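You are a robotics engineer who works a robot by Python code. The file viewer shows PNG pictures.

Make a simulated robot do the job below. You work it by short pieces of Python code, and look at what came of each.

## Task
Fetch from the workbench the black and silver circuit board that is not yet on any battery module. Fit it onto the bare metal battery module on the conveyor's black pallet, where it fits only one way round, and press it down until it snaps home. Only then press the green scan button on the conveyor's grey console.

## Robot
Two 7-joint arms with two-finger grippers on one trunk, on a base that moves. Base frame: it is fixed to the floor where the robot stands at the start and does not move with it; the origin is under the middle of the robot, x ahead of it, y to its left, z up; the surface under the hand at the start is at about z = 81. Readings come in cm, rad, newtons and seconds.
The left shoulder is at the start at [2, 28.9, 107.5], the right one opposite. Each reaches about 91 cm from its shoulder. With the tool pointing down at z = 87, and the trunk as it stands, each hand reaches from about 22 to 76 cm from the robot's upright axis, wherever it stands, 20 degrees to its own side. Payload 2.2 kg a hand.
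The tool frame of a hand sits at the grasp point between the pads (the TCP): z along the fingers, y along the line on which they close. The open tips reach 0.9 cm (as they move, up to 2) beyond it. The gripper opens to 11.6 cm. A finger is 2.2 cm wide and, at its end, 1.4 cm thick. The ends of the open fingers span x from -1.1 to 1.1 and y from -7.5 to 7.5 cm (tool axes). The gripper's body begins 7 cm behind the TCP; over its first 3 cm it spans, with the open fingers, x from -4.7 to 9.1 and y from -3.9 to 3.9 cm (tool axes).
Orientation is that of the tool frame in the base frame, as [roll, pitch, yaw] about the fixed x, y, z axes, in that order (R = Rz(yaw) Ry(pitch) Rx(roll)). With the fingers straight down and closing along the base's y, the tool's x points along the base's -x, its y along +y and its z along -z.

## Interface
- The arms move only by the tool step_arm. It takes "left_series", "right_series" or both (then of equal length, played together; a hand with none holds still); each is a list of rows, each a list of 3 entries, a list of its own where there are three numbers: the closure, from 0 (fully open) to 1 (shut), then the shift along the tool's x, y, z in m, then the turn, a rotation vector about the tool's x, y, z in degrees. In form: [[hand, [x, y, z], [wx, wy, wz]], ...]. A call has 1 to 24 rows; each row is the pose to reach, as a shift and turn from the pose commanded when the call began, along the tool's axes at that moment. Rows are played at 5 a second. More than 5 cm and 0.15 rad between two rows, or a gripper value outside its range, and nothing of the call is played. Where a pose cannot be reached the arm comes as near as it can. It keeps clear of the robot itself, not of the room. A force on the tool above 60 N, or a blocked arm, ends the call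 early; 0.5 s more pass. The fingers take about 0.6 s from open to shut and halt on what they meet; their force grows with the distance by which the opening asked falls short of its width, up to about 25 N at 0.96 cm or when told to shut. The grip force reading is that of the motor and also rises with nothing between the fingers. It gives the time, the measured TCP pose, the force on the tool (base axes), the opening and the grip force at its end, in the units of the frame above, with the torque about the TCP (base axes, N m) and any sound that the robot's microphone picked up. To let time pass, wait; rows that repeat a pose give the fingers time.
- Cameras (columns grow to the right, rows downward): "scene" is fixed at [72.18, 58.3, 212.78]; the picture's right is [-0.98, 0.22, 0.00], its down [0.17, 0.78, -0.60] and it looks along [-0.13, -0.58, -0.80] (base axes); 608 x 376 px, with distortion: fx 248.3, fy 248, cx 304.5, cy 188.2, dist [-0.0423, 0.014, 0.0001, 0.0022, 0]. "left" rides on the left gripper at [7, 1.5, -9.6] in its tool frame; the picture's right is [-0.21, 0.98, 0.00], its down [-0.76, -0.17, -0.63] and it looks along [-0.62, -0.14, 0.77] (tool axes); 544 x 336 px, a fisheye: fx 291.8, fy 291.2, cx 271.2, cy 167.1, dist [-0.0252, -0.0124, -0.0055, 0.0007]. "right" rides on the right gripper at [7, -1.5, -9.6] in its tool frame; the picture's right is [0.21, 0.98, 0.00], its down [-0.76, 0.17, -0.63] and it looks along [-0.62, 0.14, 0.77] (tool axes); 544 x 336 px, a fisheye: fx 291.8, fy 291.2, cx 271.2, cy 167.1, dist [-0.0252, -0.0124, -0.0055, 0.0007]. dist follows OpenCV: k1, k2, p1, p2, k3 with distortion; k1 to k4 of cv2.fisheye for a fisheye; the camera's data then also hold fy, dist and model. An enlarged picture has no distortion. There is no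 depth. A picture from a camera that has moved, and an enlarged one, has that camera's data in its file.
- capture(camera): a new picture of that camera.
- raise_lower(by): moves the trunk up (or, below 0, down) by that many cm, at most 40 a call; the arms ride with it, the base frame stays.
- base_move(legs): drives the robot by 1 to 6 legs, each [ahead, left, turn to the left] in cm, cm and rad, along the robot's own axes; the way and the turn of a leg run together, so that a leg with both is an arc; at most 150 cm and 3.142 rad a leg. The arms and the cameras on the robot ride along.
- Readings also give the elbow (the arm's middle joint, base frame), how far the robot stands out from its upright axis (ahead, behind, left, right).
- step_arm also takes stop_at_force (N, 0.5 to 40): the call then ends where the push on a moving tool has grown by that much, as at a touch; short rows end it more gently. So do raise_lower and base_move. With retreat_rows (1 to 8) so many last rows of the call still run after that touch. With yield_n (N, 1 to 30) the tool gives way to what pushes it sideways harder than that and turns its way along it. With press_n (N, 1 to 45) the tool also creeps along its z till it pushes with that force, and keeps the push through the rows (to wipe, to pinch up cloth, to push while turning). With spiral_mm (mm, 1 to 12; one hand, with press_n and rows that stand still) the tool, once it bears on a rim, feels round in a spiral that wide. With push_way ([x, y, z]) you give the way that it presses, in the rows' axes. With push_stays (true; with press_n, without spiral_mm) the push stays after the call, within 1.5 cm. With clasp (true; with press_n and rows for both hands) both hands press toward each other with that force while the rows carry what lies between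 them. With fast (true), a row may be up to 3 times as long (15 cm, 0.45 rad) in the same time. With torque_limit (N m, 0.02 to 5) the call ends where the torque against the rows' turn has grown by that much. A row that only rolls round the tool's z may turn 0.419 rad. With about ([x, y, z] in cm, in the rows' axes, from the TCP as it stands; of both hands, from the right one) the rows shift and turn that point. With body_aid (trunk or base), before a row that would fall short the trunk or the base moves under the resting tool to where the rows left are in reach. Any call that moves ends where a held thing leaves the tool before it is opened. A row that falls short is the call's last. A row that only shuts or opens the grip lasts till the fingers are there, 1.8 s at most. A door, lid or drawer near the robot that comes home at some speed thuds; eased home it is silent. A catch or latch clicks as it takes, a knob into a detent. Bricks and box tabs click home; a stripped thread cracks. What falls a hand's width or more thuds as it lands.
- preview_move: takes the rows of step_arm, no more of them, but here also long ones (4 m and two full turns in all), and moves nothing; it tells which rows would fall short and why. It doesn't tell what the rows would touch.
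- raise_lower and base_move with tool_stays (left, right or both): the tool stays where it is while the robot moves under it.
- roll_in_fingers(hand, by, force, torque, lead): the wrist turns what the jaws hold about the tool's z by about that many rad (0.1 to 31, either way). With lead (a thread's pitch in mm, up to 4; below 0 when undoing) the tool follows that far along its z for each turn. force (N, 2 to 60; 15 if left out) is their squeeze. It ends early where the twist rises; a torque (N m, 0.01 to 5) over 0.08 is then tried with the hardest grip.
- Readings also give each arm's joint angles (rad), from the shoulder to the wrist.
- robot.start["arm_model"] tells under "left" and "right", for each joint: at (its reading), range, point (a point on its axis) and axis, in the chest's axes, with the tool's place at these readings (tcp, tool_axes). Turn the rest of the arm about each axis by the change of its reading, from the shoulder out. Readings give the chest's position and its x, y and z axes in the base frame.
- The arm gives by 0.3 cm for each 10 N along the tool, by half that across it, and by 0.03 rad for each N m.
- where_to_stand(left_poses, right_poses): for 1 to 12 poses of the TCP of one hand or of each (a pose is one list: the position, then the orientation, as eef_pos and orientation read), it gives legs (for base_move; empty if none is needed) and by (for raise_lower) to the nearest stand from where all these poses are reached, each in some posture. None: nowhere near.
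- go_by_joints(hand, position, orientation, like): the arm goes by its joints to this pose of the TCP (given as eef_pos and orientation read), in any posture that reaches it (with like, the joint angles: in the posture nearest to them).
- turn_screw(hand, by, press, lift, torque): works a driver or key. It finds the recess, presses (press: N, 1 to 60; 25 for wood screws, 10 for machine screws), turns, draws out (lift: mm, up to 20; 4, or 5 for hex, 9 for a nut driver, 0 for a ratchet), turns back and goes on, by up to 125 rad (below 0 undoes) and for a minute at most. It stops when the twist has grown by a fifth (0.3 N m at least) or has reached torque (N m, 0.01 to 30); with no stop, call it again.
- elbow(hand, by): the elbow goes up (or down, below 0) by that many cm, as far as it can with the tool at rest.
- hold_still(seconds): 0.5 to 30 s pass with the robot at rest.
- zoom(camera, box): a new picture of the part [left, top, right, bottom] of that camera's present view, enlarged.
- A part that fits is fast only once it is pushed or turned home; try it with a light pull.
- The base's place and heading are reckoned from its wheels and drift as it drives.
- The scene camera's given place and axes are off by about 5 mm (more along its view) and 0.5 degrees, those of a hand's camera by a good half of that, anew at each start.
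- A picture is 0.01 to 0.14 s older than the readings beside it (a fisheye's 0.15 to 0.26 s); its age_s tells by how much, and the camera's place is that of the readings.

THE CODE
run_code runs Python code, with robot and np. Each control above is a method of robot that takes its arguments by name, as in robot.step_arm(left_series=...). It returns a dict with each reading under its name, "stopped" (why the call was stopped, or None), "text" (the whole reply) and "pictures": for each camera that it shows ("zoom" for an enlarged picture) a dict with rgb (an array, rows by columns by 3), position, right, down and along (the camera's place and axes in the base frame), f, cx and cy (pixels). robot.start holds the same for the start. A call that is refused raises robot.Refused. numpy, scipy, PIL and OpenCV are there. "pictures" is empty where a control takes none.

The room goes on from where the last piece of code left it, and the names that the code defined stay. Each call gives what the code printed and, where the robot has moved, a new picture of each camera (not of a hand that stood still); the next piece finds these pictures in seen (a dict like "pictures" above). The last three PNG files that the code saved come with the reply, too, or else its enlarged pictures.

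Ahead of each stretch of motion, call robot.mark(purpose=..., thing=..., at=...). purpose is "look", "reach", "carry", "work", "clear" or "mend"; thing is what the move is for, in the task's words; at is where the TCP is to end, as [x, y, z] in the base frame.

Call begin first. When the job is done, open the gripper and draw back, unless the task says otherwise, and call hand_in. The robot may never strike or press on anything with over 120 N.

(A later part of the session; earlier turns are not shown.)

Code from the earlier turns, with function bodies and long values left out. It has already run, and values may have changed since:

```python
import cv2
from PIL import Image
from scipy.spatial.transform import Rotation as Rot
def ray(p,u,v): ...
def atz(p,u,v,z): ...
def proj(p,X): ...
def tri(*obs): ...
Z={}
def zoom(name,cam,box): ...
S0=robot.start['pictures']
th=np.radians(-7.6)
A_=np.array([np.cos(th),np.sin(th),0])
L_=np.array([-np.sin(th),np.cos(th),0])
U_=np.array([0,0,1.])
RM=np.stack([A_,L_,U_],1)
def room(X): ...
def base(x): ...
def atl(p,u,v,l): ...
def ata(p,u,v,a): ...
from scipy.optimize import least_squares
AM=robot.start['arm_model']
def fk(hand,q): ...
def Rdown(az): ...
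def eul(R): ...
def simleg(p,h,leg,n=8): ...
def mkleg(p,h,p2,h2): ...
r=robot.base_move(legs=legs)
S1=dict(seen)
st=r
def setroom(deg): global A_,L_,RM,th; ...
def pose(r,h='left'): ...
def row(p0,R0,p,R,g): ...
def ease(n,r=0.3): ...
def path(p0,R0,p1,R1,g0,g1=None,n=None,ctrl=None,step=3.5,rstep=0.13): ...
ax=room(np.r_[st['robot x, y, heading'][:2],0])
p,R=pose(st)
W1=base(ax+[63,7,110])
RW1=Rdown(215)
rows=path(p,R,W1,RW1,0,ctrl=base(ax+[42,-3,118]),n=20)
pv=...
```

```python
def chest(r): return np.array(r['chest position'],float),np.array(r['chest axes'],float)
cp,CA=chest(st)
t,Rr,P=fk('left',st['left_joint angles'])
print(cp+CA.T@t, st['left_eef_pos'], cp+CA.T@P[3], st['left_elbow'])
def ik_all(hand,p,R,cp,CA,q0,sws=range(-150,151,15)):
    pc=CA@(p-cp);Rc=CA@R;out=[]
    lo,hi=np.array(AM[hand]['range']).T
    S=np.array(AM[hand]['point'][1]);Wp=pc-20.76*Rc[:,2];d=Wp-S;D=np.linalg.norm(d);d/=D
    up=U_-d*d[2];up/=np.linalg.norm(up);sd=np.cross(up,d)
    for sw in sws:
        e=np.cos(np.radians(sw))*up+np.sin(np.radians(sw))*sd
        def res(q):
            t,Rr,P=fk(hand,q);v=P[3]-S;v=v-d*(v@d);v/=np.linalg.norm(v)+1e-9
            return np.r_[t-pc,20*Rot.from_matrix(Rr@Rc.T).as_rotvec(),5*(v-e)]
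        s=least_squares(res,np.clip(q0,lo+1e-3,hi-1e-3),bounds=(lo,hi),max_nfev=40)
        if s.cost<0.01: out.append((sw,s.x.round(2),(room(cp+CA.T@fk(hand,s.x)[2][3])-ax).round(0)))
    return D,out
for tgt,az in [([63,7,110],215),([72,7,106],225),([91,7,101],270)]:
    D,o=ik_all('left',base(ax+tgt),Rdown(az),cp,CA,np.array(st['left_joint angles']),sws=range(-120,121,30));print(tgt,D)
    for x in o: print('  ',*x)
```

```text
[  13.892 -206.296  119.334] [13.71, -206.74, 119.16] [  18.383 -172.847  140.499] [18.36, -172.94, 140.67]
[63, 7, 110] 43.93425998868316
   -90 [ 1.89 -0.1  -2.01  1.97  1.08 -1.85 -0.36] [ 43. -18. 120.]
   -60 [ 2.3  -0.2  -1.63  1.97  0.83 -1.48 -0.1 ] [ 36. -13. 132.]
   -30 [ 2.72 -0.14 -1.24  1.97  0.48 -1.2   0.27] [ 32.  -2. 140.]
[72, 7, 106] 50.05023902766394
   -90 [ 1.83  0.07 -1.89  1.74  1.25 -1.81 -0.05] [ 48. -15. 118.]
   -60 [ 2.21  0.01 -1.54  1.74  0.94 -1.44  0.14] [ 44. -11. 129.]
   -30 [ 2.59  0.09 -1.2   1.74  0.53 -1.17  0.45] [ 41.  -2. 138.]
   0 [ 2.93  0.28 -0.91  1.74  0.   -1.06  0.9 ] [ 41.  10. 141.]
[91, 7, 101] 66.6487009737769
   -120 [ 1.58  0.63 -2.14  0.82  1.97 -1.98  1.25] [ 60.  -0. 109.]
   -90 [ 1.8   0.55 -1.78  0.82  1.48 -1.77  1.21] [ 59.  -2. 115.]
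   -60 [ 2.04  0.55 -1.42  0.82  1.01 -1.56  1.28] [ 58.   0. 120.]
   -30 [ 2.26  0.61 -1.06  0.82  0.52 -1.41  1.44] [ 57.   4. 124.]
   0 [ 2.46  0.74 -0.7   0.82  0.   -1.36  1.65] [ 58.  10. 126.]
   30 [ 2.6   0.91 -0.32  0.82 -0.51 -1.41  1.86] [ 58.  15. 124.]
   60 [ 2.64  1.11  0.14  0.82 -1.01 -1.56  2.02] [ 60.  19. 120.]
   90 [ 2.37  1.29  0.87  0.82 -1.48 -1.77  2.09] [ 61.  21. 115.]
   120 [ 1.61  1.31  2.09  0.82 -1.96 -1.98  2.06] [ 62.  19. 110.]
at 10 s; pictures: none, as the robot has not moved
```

```python
print('rack',[ (room(atz(S1['left'],u,v,99))-ax).round(0) for u,v in [(360,80),(470,125),(498,45),(400,0)]])
print('tester',[ (room(atz(S1['left'],u,v,93))-ax).round(0) for u,v in [(485,110),(522,25),(520,140)]])
for tgt,c,az in [([68,5,106],[56,-22,114],220),([70,3,105],[56,-25,114],225),([66,2,107],[54,-24,114],220)]:
    rows=path(p,R,base(ax+tgt),Rdown(az),0,ctrl=base(ax+c),n=20)
    print(tgt,robot.preview_move(left_series=rows)['text'])
    print('  on:',robot.preview_move(left_series=rows+[row(p,R,base(ax+[80,7,102]),Rdown(250),0),row(p,R,base(ax+[91,7,101]),Rdown(270),0),row(p,R,base(ax+[91,7,96]),Rdown(270),0)])['text'])
```

```text
rack [array([ 40., -39.,  99.]), array([ 59., -38.,  99.]), array([ 57., -25.,  99.]), array([ 41., -28.,  99.])]
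tester [array([ 67., -35.,  93.]), array([ 66., -18.,  93.]), array([ 82., -36.,  93.])]
[68, 5, 106] every row is in reach
  on: every row is in reach
[70, 3, 105] every row is in reach
  on: every row is in reach
[66, 2, 107] every row is in reach
  on: every row is in reach
at 10 s; pictures: scene
```

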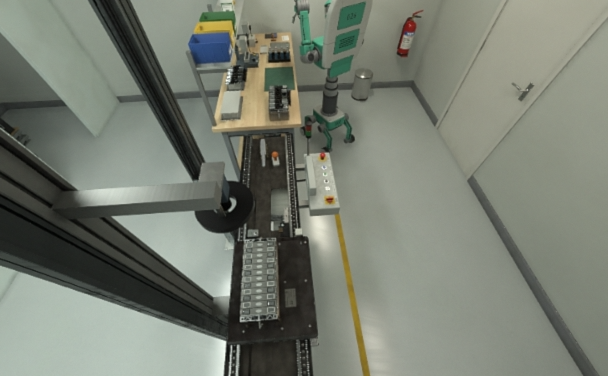

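```python
robot.mark(purpose='reach',thing='circuit board on the workbench stand',at=[float(v) for v in base(ax+[91,7,96])])
rows=path(p,R,base(ax+[68,5,106]),Rdown(215),0,ctrl=base(ax+[56,-22,114]),n=20)
st=robot.step_arm(left_series=rows);print(st['text']);print(room(st['left_eef_pos'])-ax,room(st['left_elbow'])-ax)
```

```text
time_s: 16.2
left_eef_pos: [58.61, -171.21, 106.05]
left_orientation: [3.141, -0.004, -2.698]
left_wrist_force: [-0.1, 0.0, 0.3]
left_ft_torque: [0.0, 0.0, 0.02]
left_grip_width: 11.45
left_grip_force: 0.1
left_joint angles: [2.74, 0.031, -1.08, 1.871, 0.387, -1.082, 0.421]
left_elbow: [27.46, -170.17, 140.2]
right_eef_pos: [-29.28, -224.55, 125.79]
right_orientation: [-3.139, -0.002, 1.927]
right_wrist_force: [0.0, 0.2, 0.8]
right_ft_torque: [0.02, -0.02, 0.01]
right_grip_width: 11.43
right_grip_force: 0.1
right_joint angles: [2.834, 0.04, -0.26, 1.194, 0.044, -1.641, -0.258]
right_elbow: [-32.74, -190.81, 141.25]
left joints allow a turn about the tool's z of: [3.665, -3.142]
trunk travel left (down, up): [-21.8, 27.2]
robot x, y, heading: [-9.33, -165.08, -1.217]
stands out: [53.3, 31.0, 66.9, 46.9]
chest position: [-9.27, -165.65, 107.42]
chest axes: [[0.3491, -0.9371, -0.0029], [0.9371, 0.3491, -0.0008], [0.0017, -0.0025, 1.0]]
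[ 68.029   5.049 106.05 ] [ 37.127   0.987 140.2  ]
at 16 s; pictures: scene, left
```

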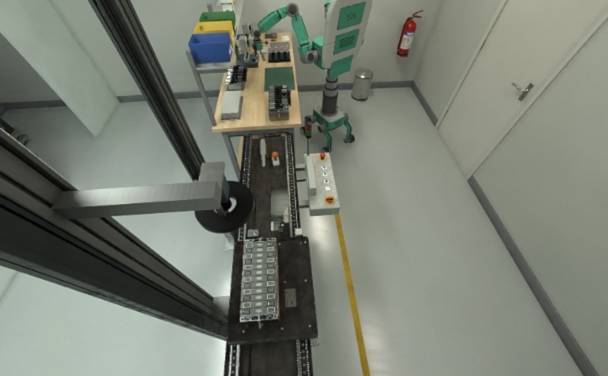

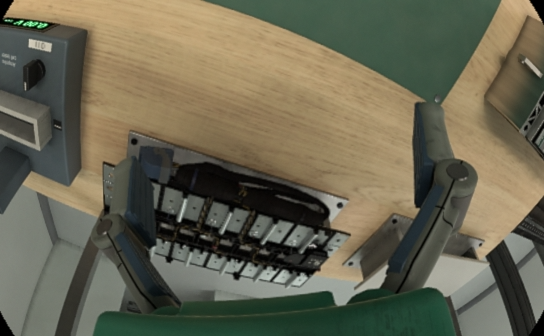

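```python
S2=dict(seen)
zoom('b2mid','left',[165,160,295,290]);zoom('b2r','left',[250,180,360,290]);zoom('b2l','left',[95,130,215,270])
```

```text
at 16 s; pictures: 046_zoom.png, 047_zoom.png, 048_zoom.png
```

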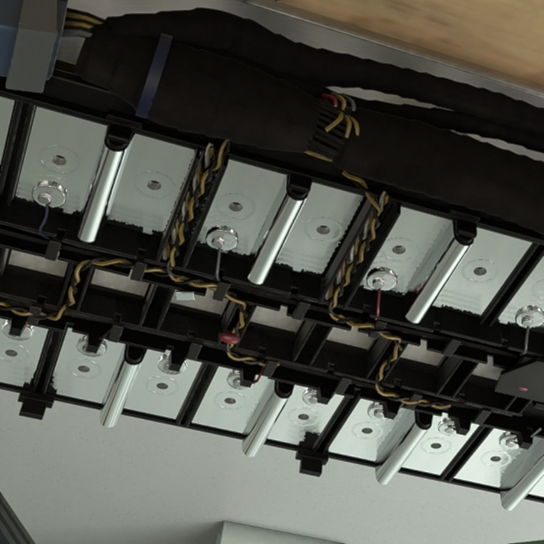

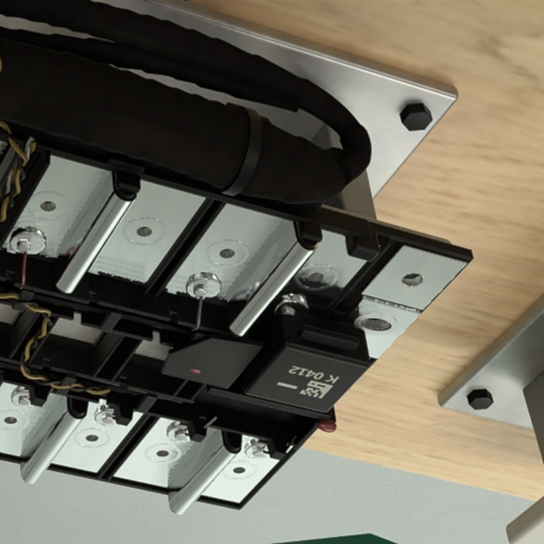

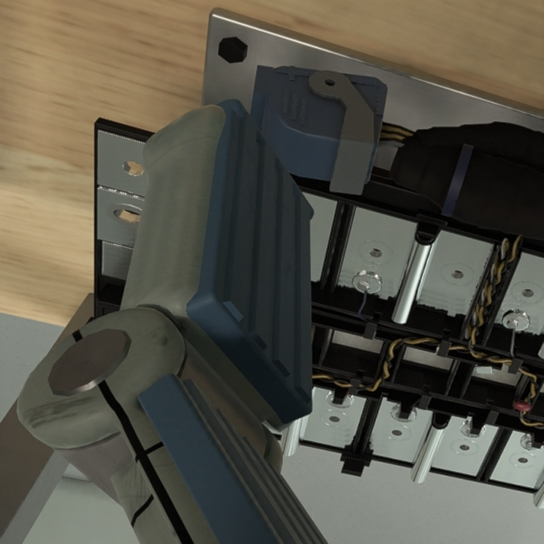

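```python
zoom('arm2','scene',[215,0,315,70]);zoom('ref2L','left',[470,10,544,170]);zoom('hand2','scene',[228,25,278,75])
```

```text
at 16 s; pictures: 049_zoom.png, 050_zoom.png, 051_zoom.png
```

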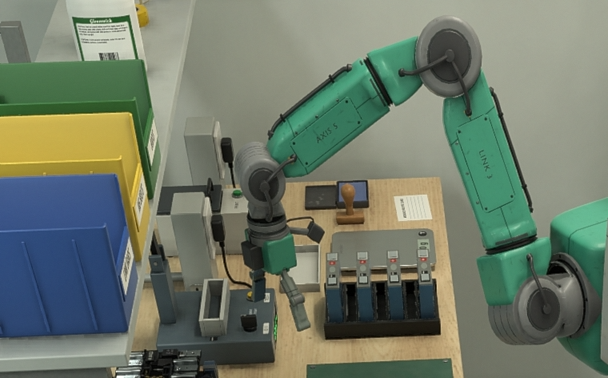

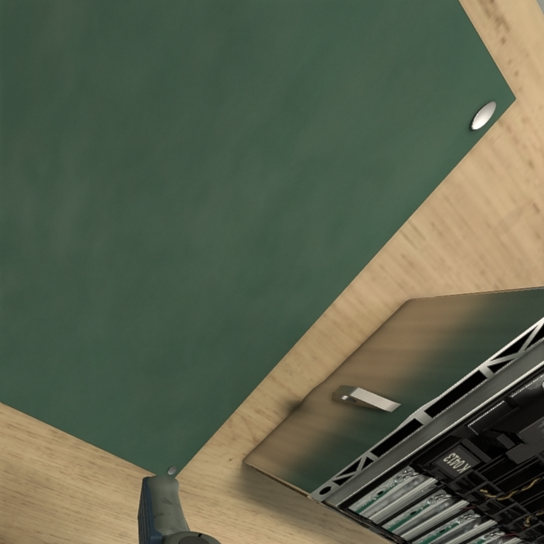

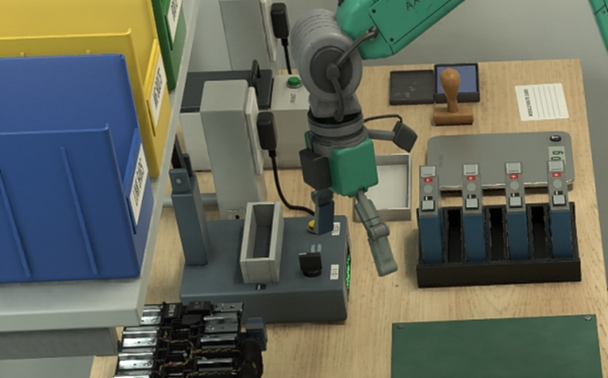

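```python
def rel(p,u,v,z): return (room(atz(p,u,v,z))-ax)
near=[(60,160),(154,185),(236,206),(324,230),(399,249),(480,271)];far=[(11,352),(87,368),(162,385),(230,401),(303,417),(367,431),(436,446),(496,459)]
for z in (94.5,):
    print(np.array([rel(Z['b2mid'],u,v,z) for u,v in near]));print(np.array([rel(Z['b2mid'],u,v,z) for u,v in far]))
    print('corners',rel(Z['b2l'],97,119,94),rel(Z['b2r'],472,250,94),rel(Z['b2r'],240,509,94.7))
print('screws',rel(Z['b2l'],233,50,88.3),rel(Z['b2r'],417,118,88.3),rel(Z['b2r'],481,400,88.3))
print('mat',rel(Z['ref2L'],516,98,87.5),rel(Z['ref2L'],484,116,87.6),rel(Z['ref2L'],172,471,87.6))
def show(name,p=None,g=0.5,s=2,rot=True,fn=None):
    im=(Z[name] if p is None else p)['rgb'].astype(float)/255
    im=(np.clip(im**g,0,1)*255).astype(np.uint8);im=cv2.resize(im,None,fx=s,fy=s,interpolation=cv2.INTER_CUBIC)
    if rot: im=im[::-1,::-1]
    Image.fromarray(im).save(fn or name+'_v.png')
zoom('b2c','left',[200,215,270,275])
show('b2mid');show('b2c');show('b2r')
```

```text
[[85.626  0.756 94.5  ]
 [85.637  3.406 94.5  ]
 [85.613  5.804 94.5  ]
 [85.648  8.497 94.5  ]
 [85.616 10.862 94.5  ]
 [85.646 13.537 94.5  ]]
[[95.442  0.835 94.5  ]
 [95.407  3.339 94.5  ]
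 [95.444  5.907 94.5  ]
 [95.514  8.325 94.5  ]
 [95.518 10.989 94.5  ]
 [95.521 13.401 94.5  ]
 [95.518 16.083 94.5  ]
 [95.512 18.487 94.5  ]]
corners [83.654 -7.825 94.   ] [83.587 22.321 94.   ] [97.395 22.09  94.7  ]
screws [84.428 -6.106 88.3  ] [84.527 22.43  88.3  ] [97.28  33.016 88.3  ]
mat [39.523 26.331 87.5  ] [40.595 25.359 87.6  ] [65.151 25.355 87.6  ]
at 16 s; pictures: b2mid_v.png, b2c_v.png, b2r_v.png
```

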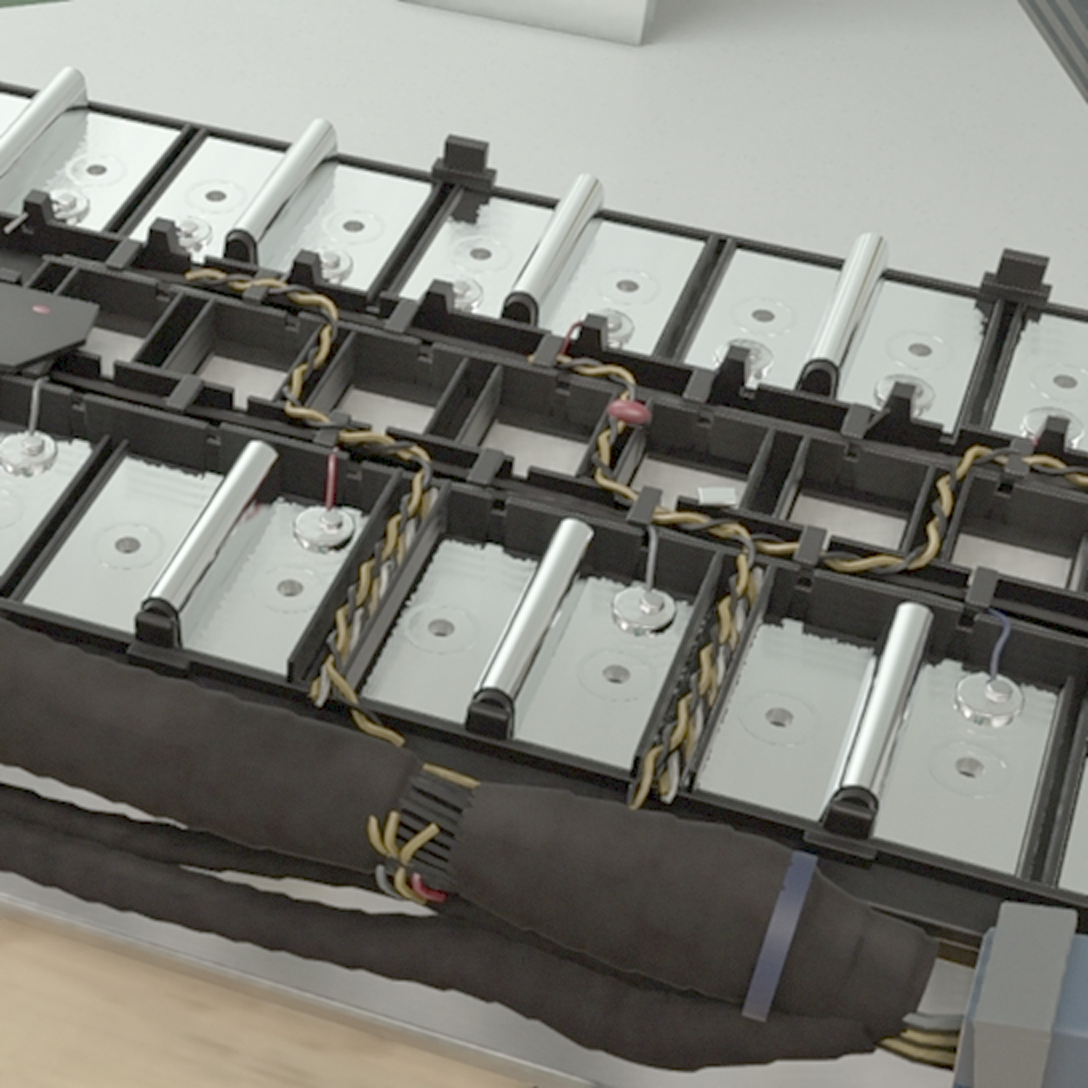

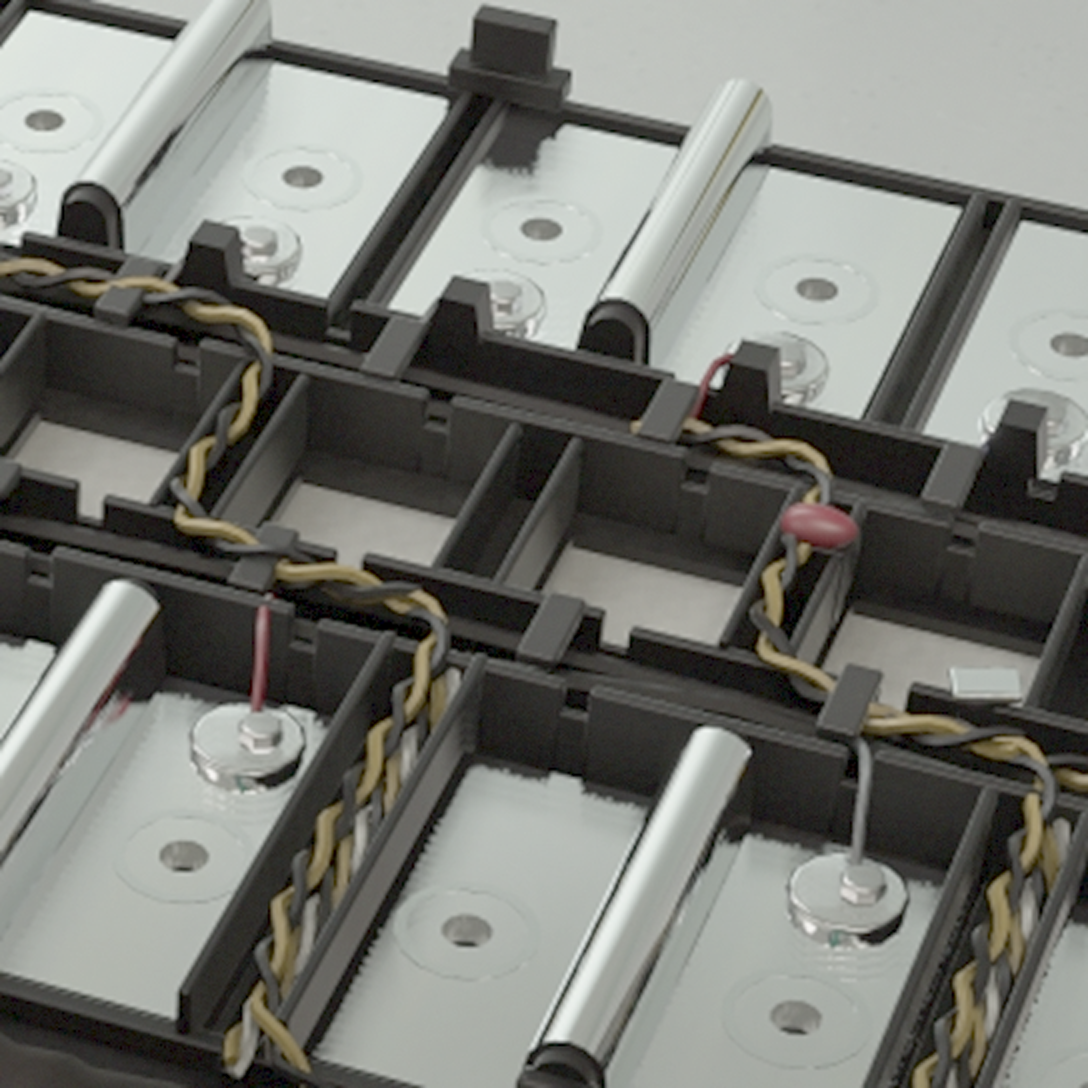

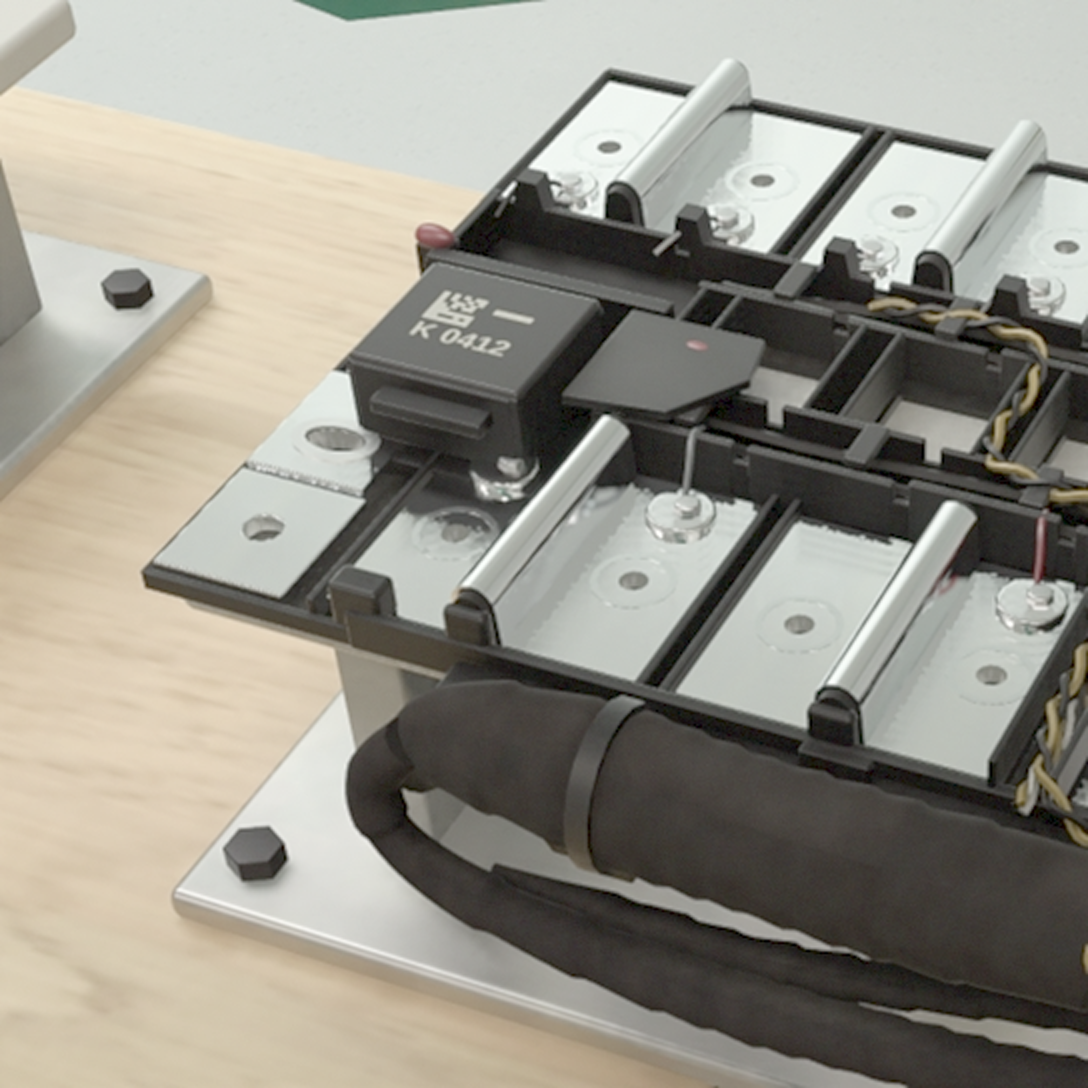

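```python
def V(u,v,s=2,n=544): return (n-1-((u+.5)/s-.5), n-1-((v+.5)/s-.5))   # rotated view px -> zoom px
for z in (93.5,):
    print('near wall foot',rel(Z['b2c'],*V(640,800),z),'top',ata(Z['b2c'],*V(640,700),rel(Z['b2c'],*V(640,800),z)[0]+ax[0])-ax)
    print('far wall top',rel(Z['b2c'],*V(560,352),z+1.0))
    print('hump',rel(Z['b2c'],*V(466,930),z),rel(Z['b2c'],*V(794,1018),z),rel(Z['b2c'],*V(541,229),z),rel(Z['b2c'],*V(816,289),z))
p,R=pose(st)
rows=path(p,R,base(ax+[91.5,7.4,99.5]),Rdown(270),0,0.33,ctrl=base(ax+[75,6,99]),n=16)
print(robot.preview_move(left_series=rows)['text'])
# shelf height relative to wrist, from the scene camera
setroom(-7.6)
w=room(atz(Z['arm2'],260,172,126.8));print('wrist in scene frame',w)
print('board in scene frame',[room(atz(Z['free0'],u,v,93.5)) for u,v in [(192,248),(349,241),(368,71)]])
print('shelf edge',ata(Z['arm2'],131,362,97.7),ata(Z['arm2'],156,215,97.7),'forearm cable',atl(Z['arm2'],305,97,w[1]),atl(Z['arm2'],252,141,w[1]))
setroom(-9.4)
```

```text
near wall foot [88.971  7.925 93.5  ] top [88.971  8.051 94.504]
far wall top [93.609 10.21  94.5  ]
hump [86.805  8.766 93.5  ] [86.785  5.969 93.5  ] [97.118 11.403 93.5  ] [97.118  8.603 93.5  ]
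every row is in reach
wrist in scene frame [  85.171 -163.699  126.8  ]
board in scene frame [array([ 116.566, -141.262,   93.5  ]), array([ 101.587, -141.217,   93.5  ]), array([ 101.751, -174.02 ,   93.5  ])]
shelf edge [ 97.7   -91.957 132.945] [  97.7   -131.732  133.699] forearm cable [  76.575 -163.699  137.032] [  85.728 -163.699  131.253]
at 16 s; pictures: scene
```

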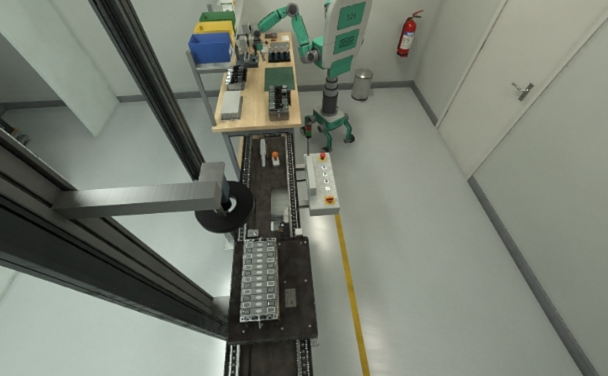

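```python
st=robot.step_arm(left_series=rows);print(st['text']);print(room(st['left_eef_pos'])-ax,room(st['left_elbow'])-ax)
zoom('arm3','scene',[205,10,305,90]);zoom('b3','left',[130,0,410,280]);show('b3',g=0.6);show('arm3',g=0.8,s=1.5,rot=False)
```

```text
time_s: 19.9
left_eef_pos: [82.2, -172.48, 99.57]
left_orientation: [3.14, 0.0, -1.73]
left_wrist_force: [1.1, -0.5, -1.2]
left_ft_torque: [-0.03, -0.02, -0.01]
left_grip_width: 7.65
left_grip_force: 0.0
left_joint angles: [2.203, 0.611, -1.136, 0.822, 0.639, -1.424, 1.391]
left_elbow: [48.17, -171.11, 123.12]
right_eef_pos: [-29.24, -224.55, 125.8]
right_orientation: [-3.139, -0.002, 1.927]
right_wrist_force: [-0.2, 0.0, 0.1]
right_ft_torque: [0.02, -0.01, -0.05]
right_grip_width: 11.43
right_grip_force: 0.1
right_joint angles: [2.836, 0.042, -0.262, 1.196, 0.042, -1.639, -0.26]
right_elbow: [-33.17, -190.59, 141.25]
left joints allow a turn about the tool's z of: [4.887, -1.745]
trunk travel left (down, up): [-21.8, 27.2]
robot x, y, heading: [-9.33, -165.08, -1.217]
stands out: [53.3, 30.9, 88.7, 46.8]
chest position: [-9.13, -165.57, 107.42]
chest axes: [[0.3491, -0.9371, -0.0035], [0.9371, 0.3491, -0.0025], [0.0036, -0.0024, 1.0]]
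[91.51   7.649 99.57 ] [ 57.713   3.442 123.12 ]
at 20 s; pictures: scene, left, b3_v.png, arm3_v.png
```

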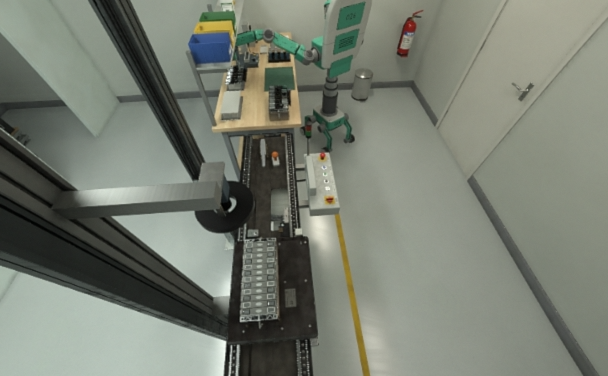

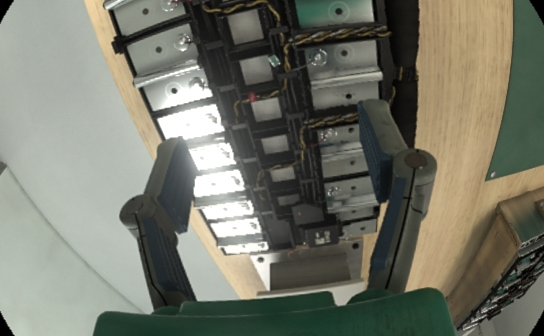

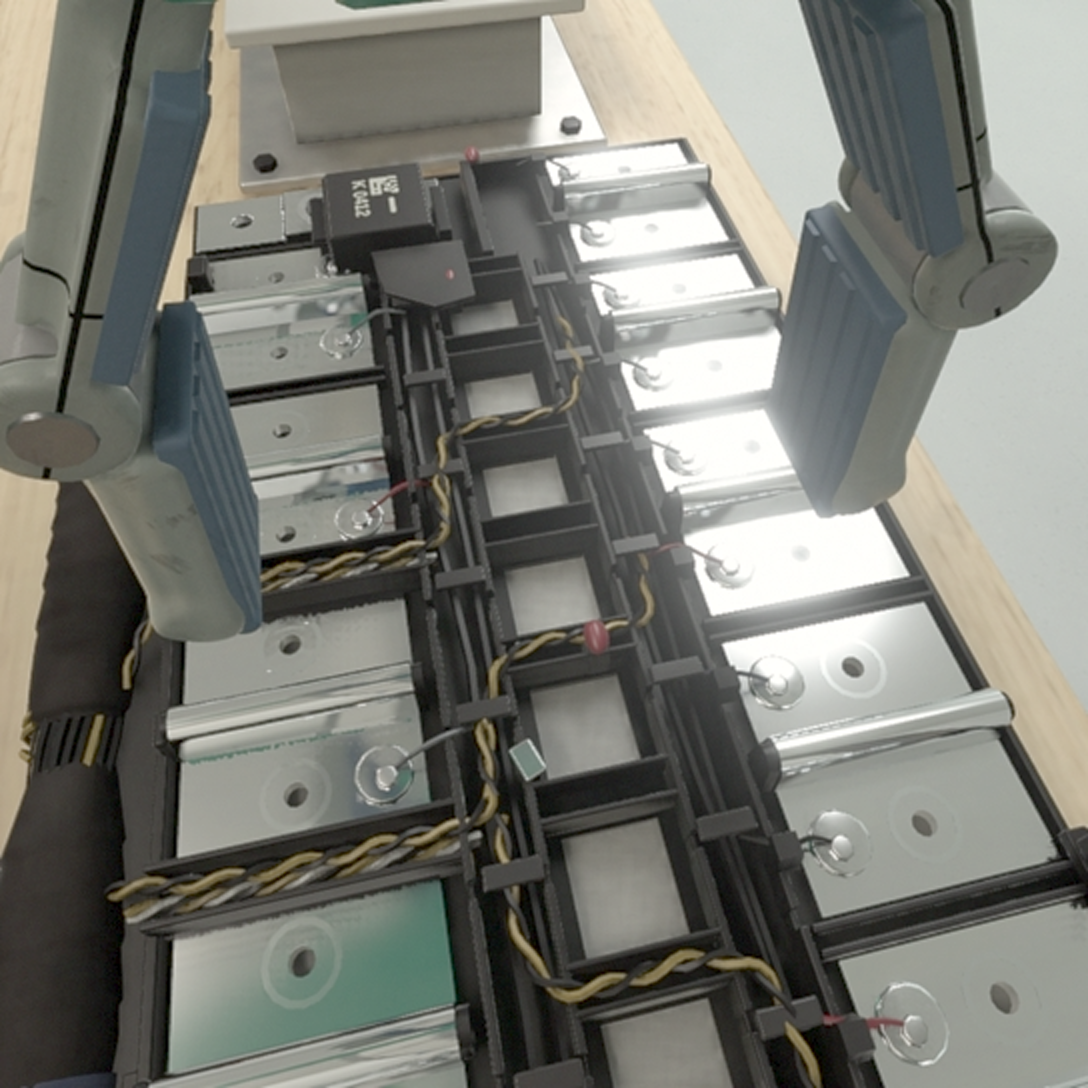

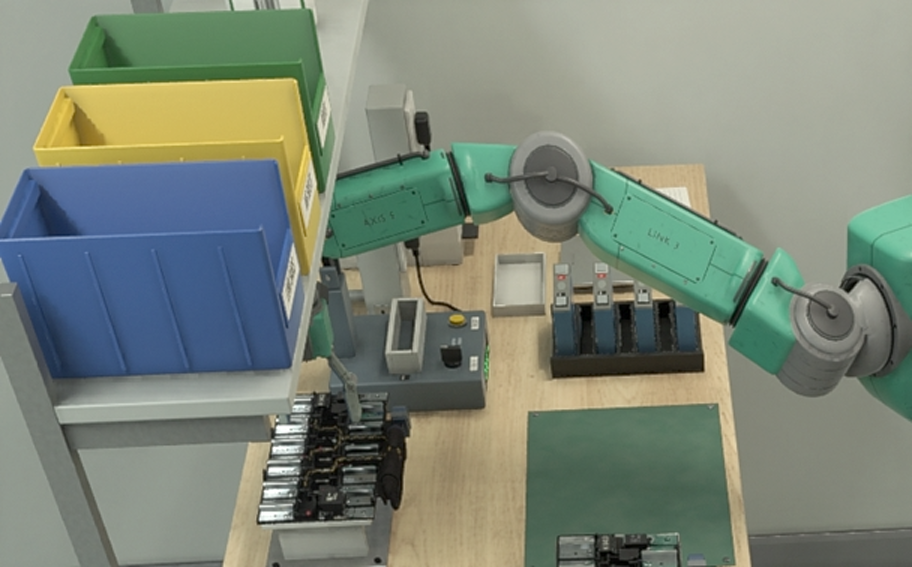

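```python
S3=dict(seen);st3=st
n3={5:(302,961),6:(296,794),7:(289,644),8:(285,533),9:(282,430),10:(279,352),11:(277,277)}
f3={4:(1004,997),5:(924,823),6:(853,667),7:(801,553),8:(753,446),9:(715,365),10:(679,288),11:(652,227),12:(624,169)}
n2=dict(zip(range(4,10),near));f2=dict(zip(range(4,12),far))
for nm,a,b in (('n',n2,n3),('f',f2,f3)):
    for k in a:
        if k in b:
            X,e=tri((Z['b2mid'],*a[k]),(Z['b3'],*V(*b[k])));print(nm,k,room(X)-ax,round(e[0],2))
X,e=tri((Z['b2r'],481,400),(Z['b3'],*V(570,124)));print('screw',room(X)-ax,e)
X,e=tri((Z['b2c'],*V(550,628)),(Z['b3'],*V(459,577)));print('bridge near',room(X)-ax,e)
X,e=tri((Z['b2c'],*V(668,405)),(Z['b3'],*V(635,543)));print('bridge far',room(X)-ax,e)
X,e=tri((Z['b2r'],*V(514,318)),(Z['b3'],*V(393,204)));print('relay',room(X)-ax,e)
zoom('fR','left',[335,85,445,210]);zoom('fL','left',[115,125,225,250]);zoom('b3c','left',[190,50,350,180])
show('fR',g=0.6);show('fL',g=0.6);show('b3c',g=0.5)
```

```text
n 5 [87.051  3.477 93.275] 0.01
n 6 [87.06   6.008 93.243] 0.0
n 7 [87.052  8.832 93.27 ] 0.02
n 8 [87.057 11.36  93.244] 0.01
n 9 [87.084 14.185 93.237] 0.02
f 4 [97.271  0.775 93.371] 0.02
f 5 [97.322  3.348 93.301] 0.05
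f 6 [97.323  6.095 93.334] 0.01
f 7 [97.347  8.614 93.346] 0.04
f 8 [97.402 11.439 93.312] 0.04
f 9 [97.407 13.982 93.301] 0.04
f 10 [97.42  16.817 93.28 ] 0.05
f 11 [97.465 19.388 93.255] 0.04
screw [98.875 34.362 87.044] [0.04472537898423304, 0.04472537898423431]
bridge near [90.433  9.217 93.889] [0.02126071697254041, 0.02126071697250209]
bridge far [93.948  9.196 93.969] [0.030701555233423612, 0.030701555233409127]
relay [90.452 20.176 94.565] [0.025457733799526105, 0.025457733799533658]
at 20 s; pictures: fR_v.png, fL_v.png, b3c_v.png
```

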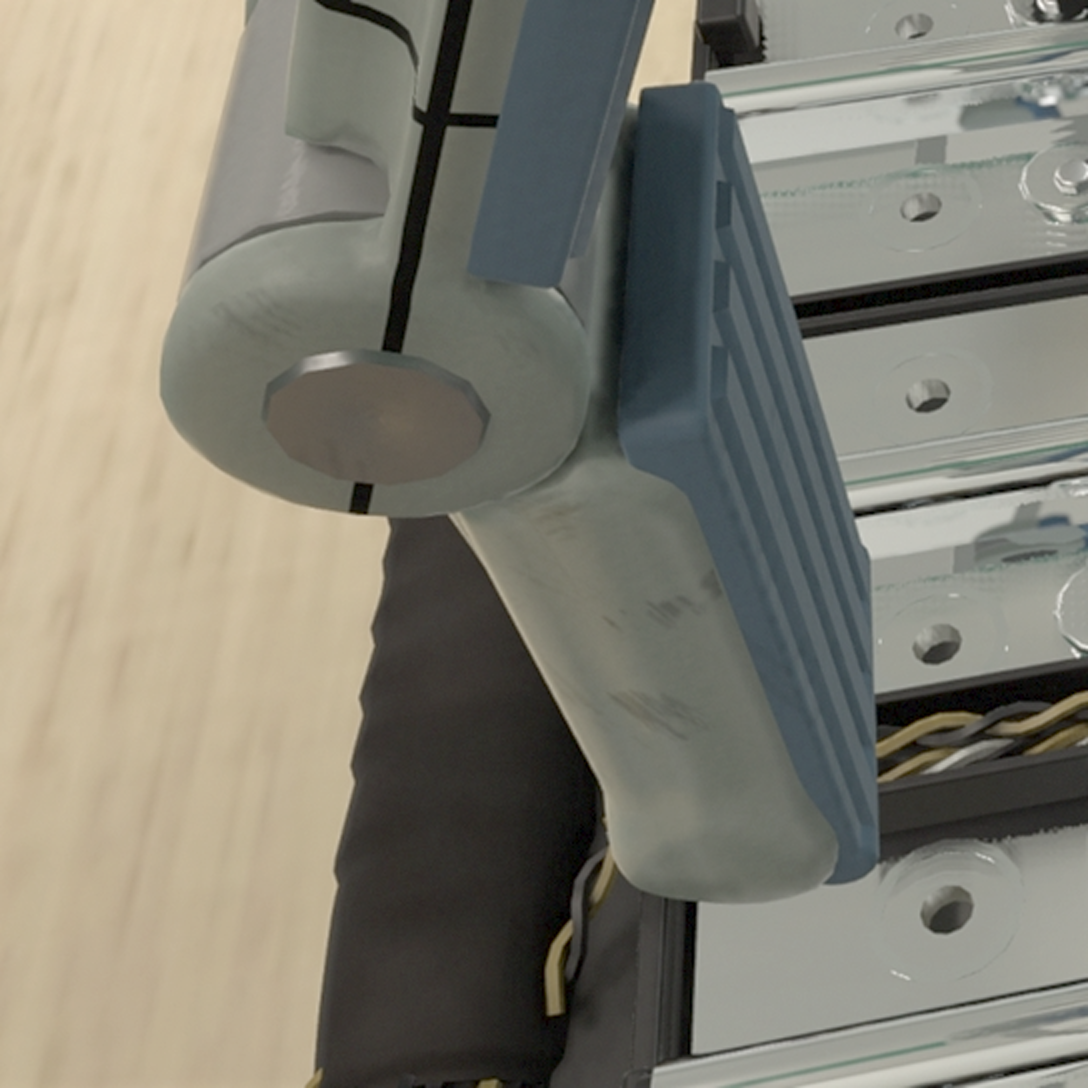

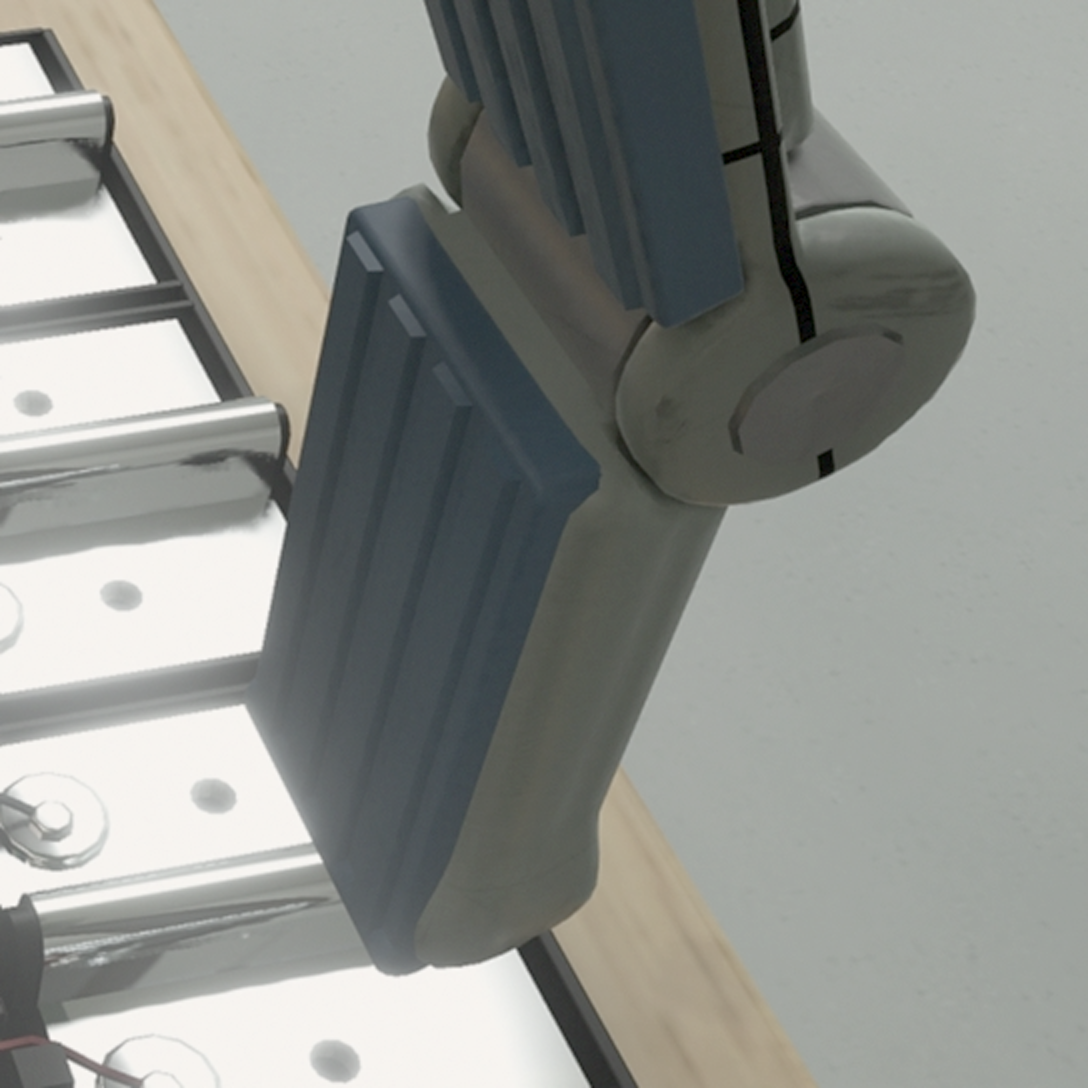

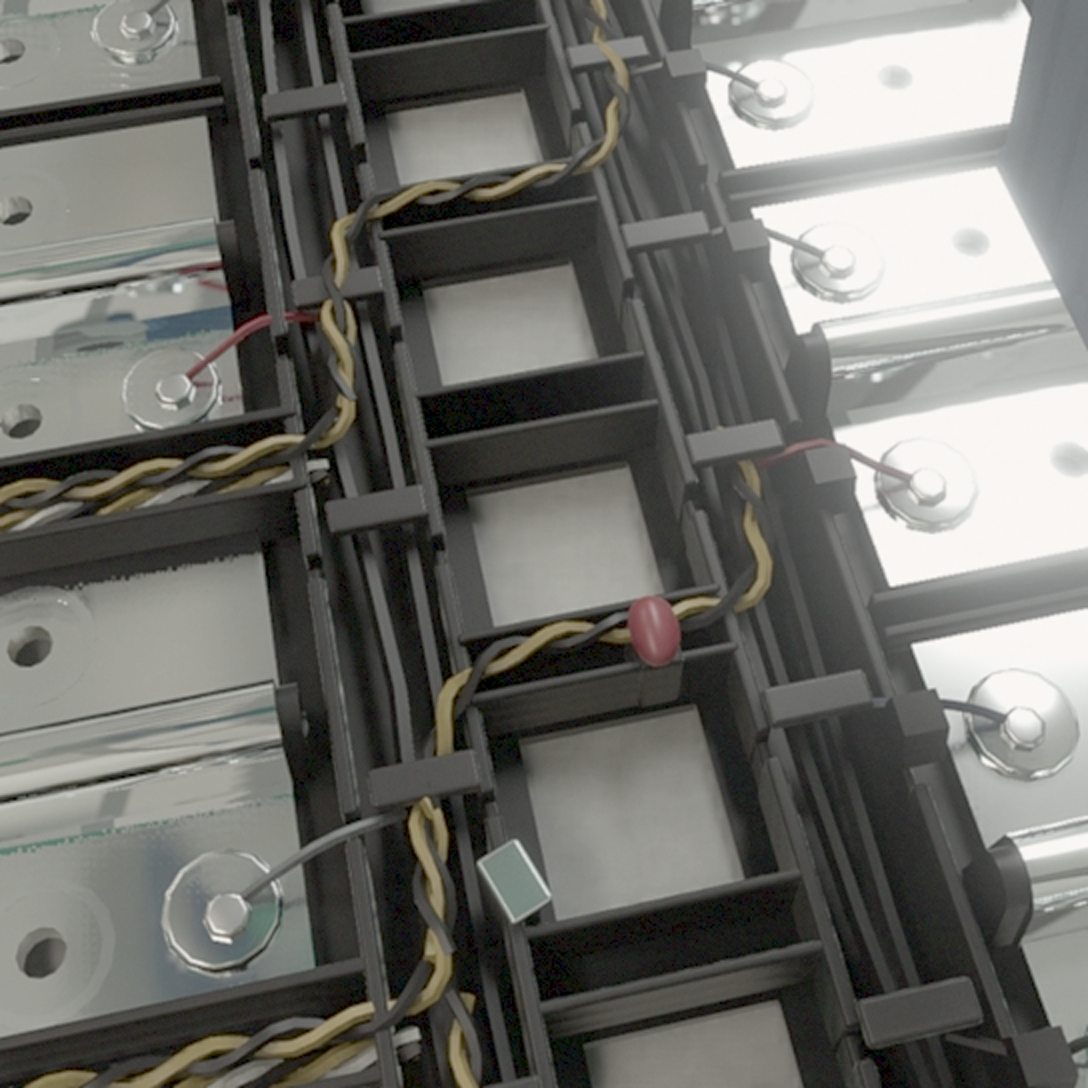

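```python
def toolray(pic,u,v,r):
    o,d=ray(pic,u,v);p,R=pose(r);return R.T@(o-p),R.T@d
def aty(pic,u,v,r,y):
    o,d=toolray(pic,u,v,r);return o+d*(y-o[1])/d[1]
def attz(pic,u,v,r,z):
    o,d=toolray(pic,u,v,r);return o+d*(z-o[2])/d[2]
tips=[('fR',(874,880)),('fR',(866,546)),('fL',(384,975)),('fL',(245,698))]
tops=[('fR',(706,425)),('fR',(720,85)),('fL',(535,500)),('fL',(347,212))]
for z in (1.5,1.75,2.0,2.25): print(z,[attz(Z[n],*V(*q),st,z)[:2] for n,q in tips])
for z in (-1.5,-1.75,-2.0,-2.25): print(z,[attz(Z[n],*V(*q),st,z)[:2] for n,q in tops])
for n,q in [('fR',(377,420)),('fL',(818,405))]:
    o,d=toolray(Z[n],*V(*q),st);print(o+d*(1.4-o[0])/d[0])
print('walls',rel(Z['b3c'],*V(310,580),93.87),rel(Z['b3c'],*V(345,810),93.87),rel(Z['b3c'],*V(932,768),93.92),rel(Z['b3c'],*V(838,515),93.92))
```

```text
1.5 [array([1.058, 3.906]), array([-1.241,  3.906]), array([ 0.99 , -4.161]), array([-1.198, -4.158])]
1.75 [array([0.922, 3.962]), array([-1.43 ,  3.963]), array([ 0.852, -4.288]), array([-1.386, -4.285])]
2.0 [array([0.785, 4.019]), array([-1.618,  4.019]), array([ 0.714, -4.415]), array([-1.573, -4.412])]
2.25 [array([0.649, 4.075]), array([-1.807,  4.076]), array([ 0.577, -4.542]), array([-1.761, -4.538])]
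-1.5 [array([0.151, 3.953]), array([-2.233,  3.942]), array([ 0.124, -4.579]), array([-2.286, -4.587])]
-1.75 [array([0.367, 3.873]), array([-1.943,  3.863]), array([ 0.341, -4.392]), array([-1.995, -4.4  ])]
-2.0 [array([0.582, 3.794]), array([-1.653,  3.784]), array([ 0.557, -4.204]), array([-1.703, -4.212])]
-2.25 [array([0.798, 3.714]), array([-1.363,  3.705]), array([ 0.774, -4.016]), array([-1.411, -4.024])]
[ 1.4    4.572 -3.279]
[ 1.4   -4.644 -3.274]
walls [89.729  8.604 93.87 ] [89.733  6.421 93.87 ] [94.696  5.699 93.92 ] [94.676  8.193 93.92 ]
at 20 s; pictures: none, as the robot has not moved
```

```python
def camray_tool(pic,u,v):
    o,d=ray(pic,u,v);C=np.stack([pic['right'],pic['down'],pic['along']],1);dc=C.T@d
    p,R=pose(st3);C3=np.stack([S3['left'][k] for k in('right','down','along')],1)
    return R.T@(S3['left']['position']-p),R.T@C3@dc
for pic,q in [(Z['b2l'],(88,361)),(S2['left'],(458,171.5))]:
    o,d=camray_tool(pic,*q);print(o+d*(1.4-o[0])/d[0])
for q in [(236,99),(313,208)]:
    o,d=camray_tool(Z['b2l'],*q);print('tip open',o+d*(-5.725-0.23-o[1])/d[1])
print(o)
```

```text
[ 1.4   -5.708 -4.134]
[ 1.4    5.68  -4.085]
tip open [ 1.42  -5.955 -0.06 ]
tip open [-0.577 -5.955 -0.005]
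[ 7.041  1.417 -9.488]
at 20 s; pictures: none, as the robot has not moved
```

```python
CAMP=np.array([7,1.5,-9.6])
def now():
    r=robot.capture(camera='left');return r
rr=now();print([k for k in rr.keys()])
# settled pose from the camera's own place
def pose_from_cam(pic):
    p0,R0=pose(robot.start);C0=np.stack([S0['left'][k] for k in('right','down','along')],1)
    M=R0.T@C0;t=R0.T@(S0['left']['position']-p0)
    C=np.stack([pic[k] for k in('right','down','along')],1);R=Rot.from_matrix(C@M.T).as_matrix();return pic['position']-R@t,R,t
pp,RR,t=pose_from_cam(rr['pictures']['left']);print(room(pp)-ax,eul(RR),t)
for nm,pic,r_ in (('S1',S1['left'],r),('S3',S3['left'],st3),('st3',st3['pictures'].get('left'),st3)):
    if pic is not None:
        p_,R_=pose(r_);print(nm,R_.T@(pic['position']-p_))
```

```text
['stopped', 'text', 'taken', 'pictures']
[91.741  7.631 99.437] [ 3.139  0.003 -1.731] [ 6.999  1.649 -9.637]
S1 [ 7.04   1.601 -9.56 ]
S3 [ 7.041  1.417 -9.488]
at 20 s; pictures: none, as the robot has not moved
```

```python
MC=np.diag([-1.,1,-1])@np.stack([S0['left'][k] for k in('right','down','along')],1)
def cpose(pic=None):
    if pic is None: pic=robot.capture(camera='left')['pictures']['left']
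    C=np.stack([pic[k] for k in('right','down','along')],1);R=Rot.from_matrix(C@MC.T).as_matrix();return pic['position']-R@CAMP,R
def brief(r,h='left'):
    print('t',r['time_s'],'stopped',r['stopped']);print(' pos',room(r[h+'_eef_pos'])-ax,r[h+'_orientation'],'F',r[h+'_wrist_force'],'T',r[h+'_ft_torque'],'w',r[h+'_grip_width'],'gf',r[h+'_grip_force'],'q',r[h+'_joint angles'],'elb',(room(r[h+'_elbow'])-ax).round(1))
    known=('time_s','left_','right_','trunk travel','robot x','stands out','chest ')
    for ln in r['text'].split('\n'):
        if not ln.startswith(known) or 'mean' in ln: print('  |',ln)
p,R=cpose();print(room(p)-ax,eul(R))
RG=Rdown(269.6);g=1-6.5/11.45
rows=path(p,R,base(ax+[92.15,8.72,96.4]),RG,0.33,g,n=8)
rows+=[row(p,R,base(ax+[92.15,8.72,z]),RG,g) for z in np.linspace(96.4,94.4,17)[1:]]
robot.mark(purpose='reach',thing='circuit board, by its central channel',at=[float(v) for v in base(ax+[92.15,8.72,95])])
st=robot.step_arm(left_series=rows,stop_at_force=4);brief(st)
print(room(cpose()[0])-ax)
zoom('b4','left',[160,70,390,220]);show('b4',g=0.55,s=2.5)
```

```text
[91.611  7.631 99.477] [ 3.14   0.003 -1.732]
t 23.8 stopped stopped in row 16 (left hand): the force on the tool changed by as much as was asked; the commanded pose now lies on the row's line, as far along as the tool got
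 pos [92.17   8.559 95.79 ] [-3.139, 0.0, -1.743] F [-0.5, 0.3, 1.6] T [0.01, -0.02, -0.01] w 6.37 gf 0.1 q [2.145, 0.642, -1.115, 0.833, 0.674, -1.368, 1.351] elb [ 58.8   3.8 121.1]
  | left joints allow a turn about the tool's z of: [4.887, -1.745]
  | stopped in row 16 (left hand): the force on the tool changed by as much as was asked; the commanded pose now lies on the row's line, as far along as the tool got
[92.14   8.467 95.68 ]
at 24 s; pictures: scene, left, b4_v.png
```

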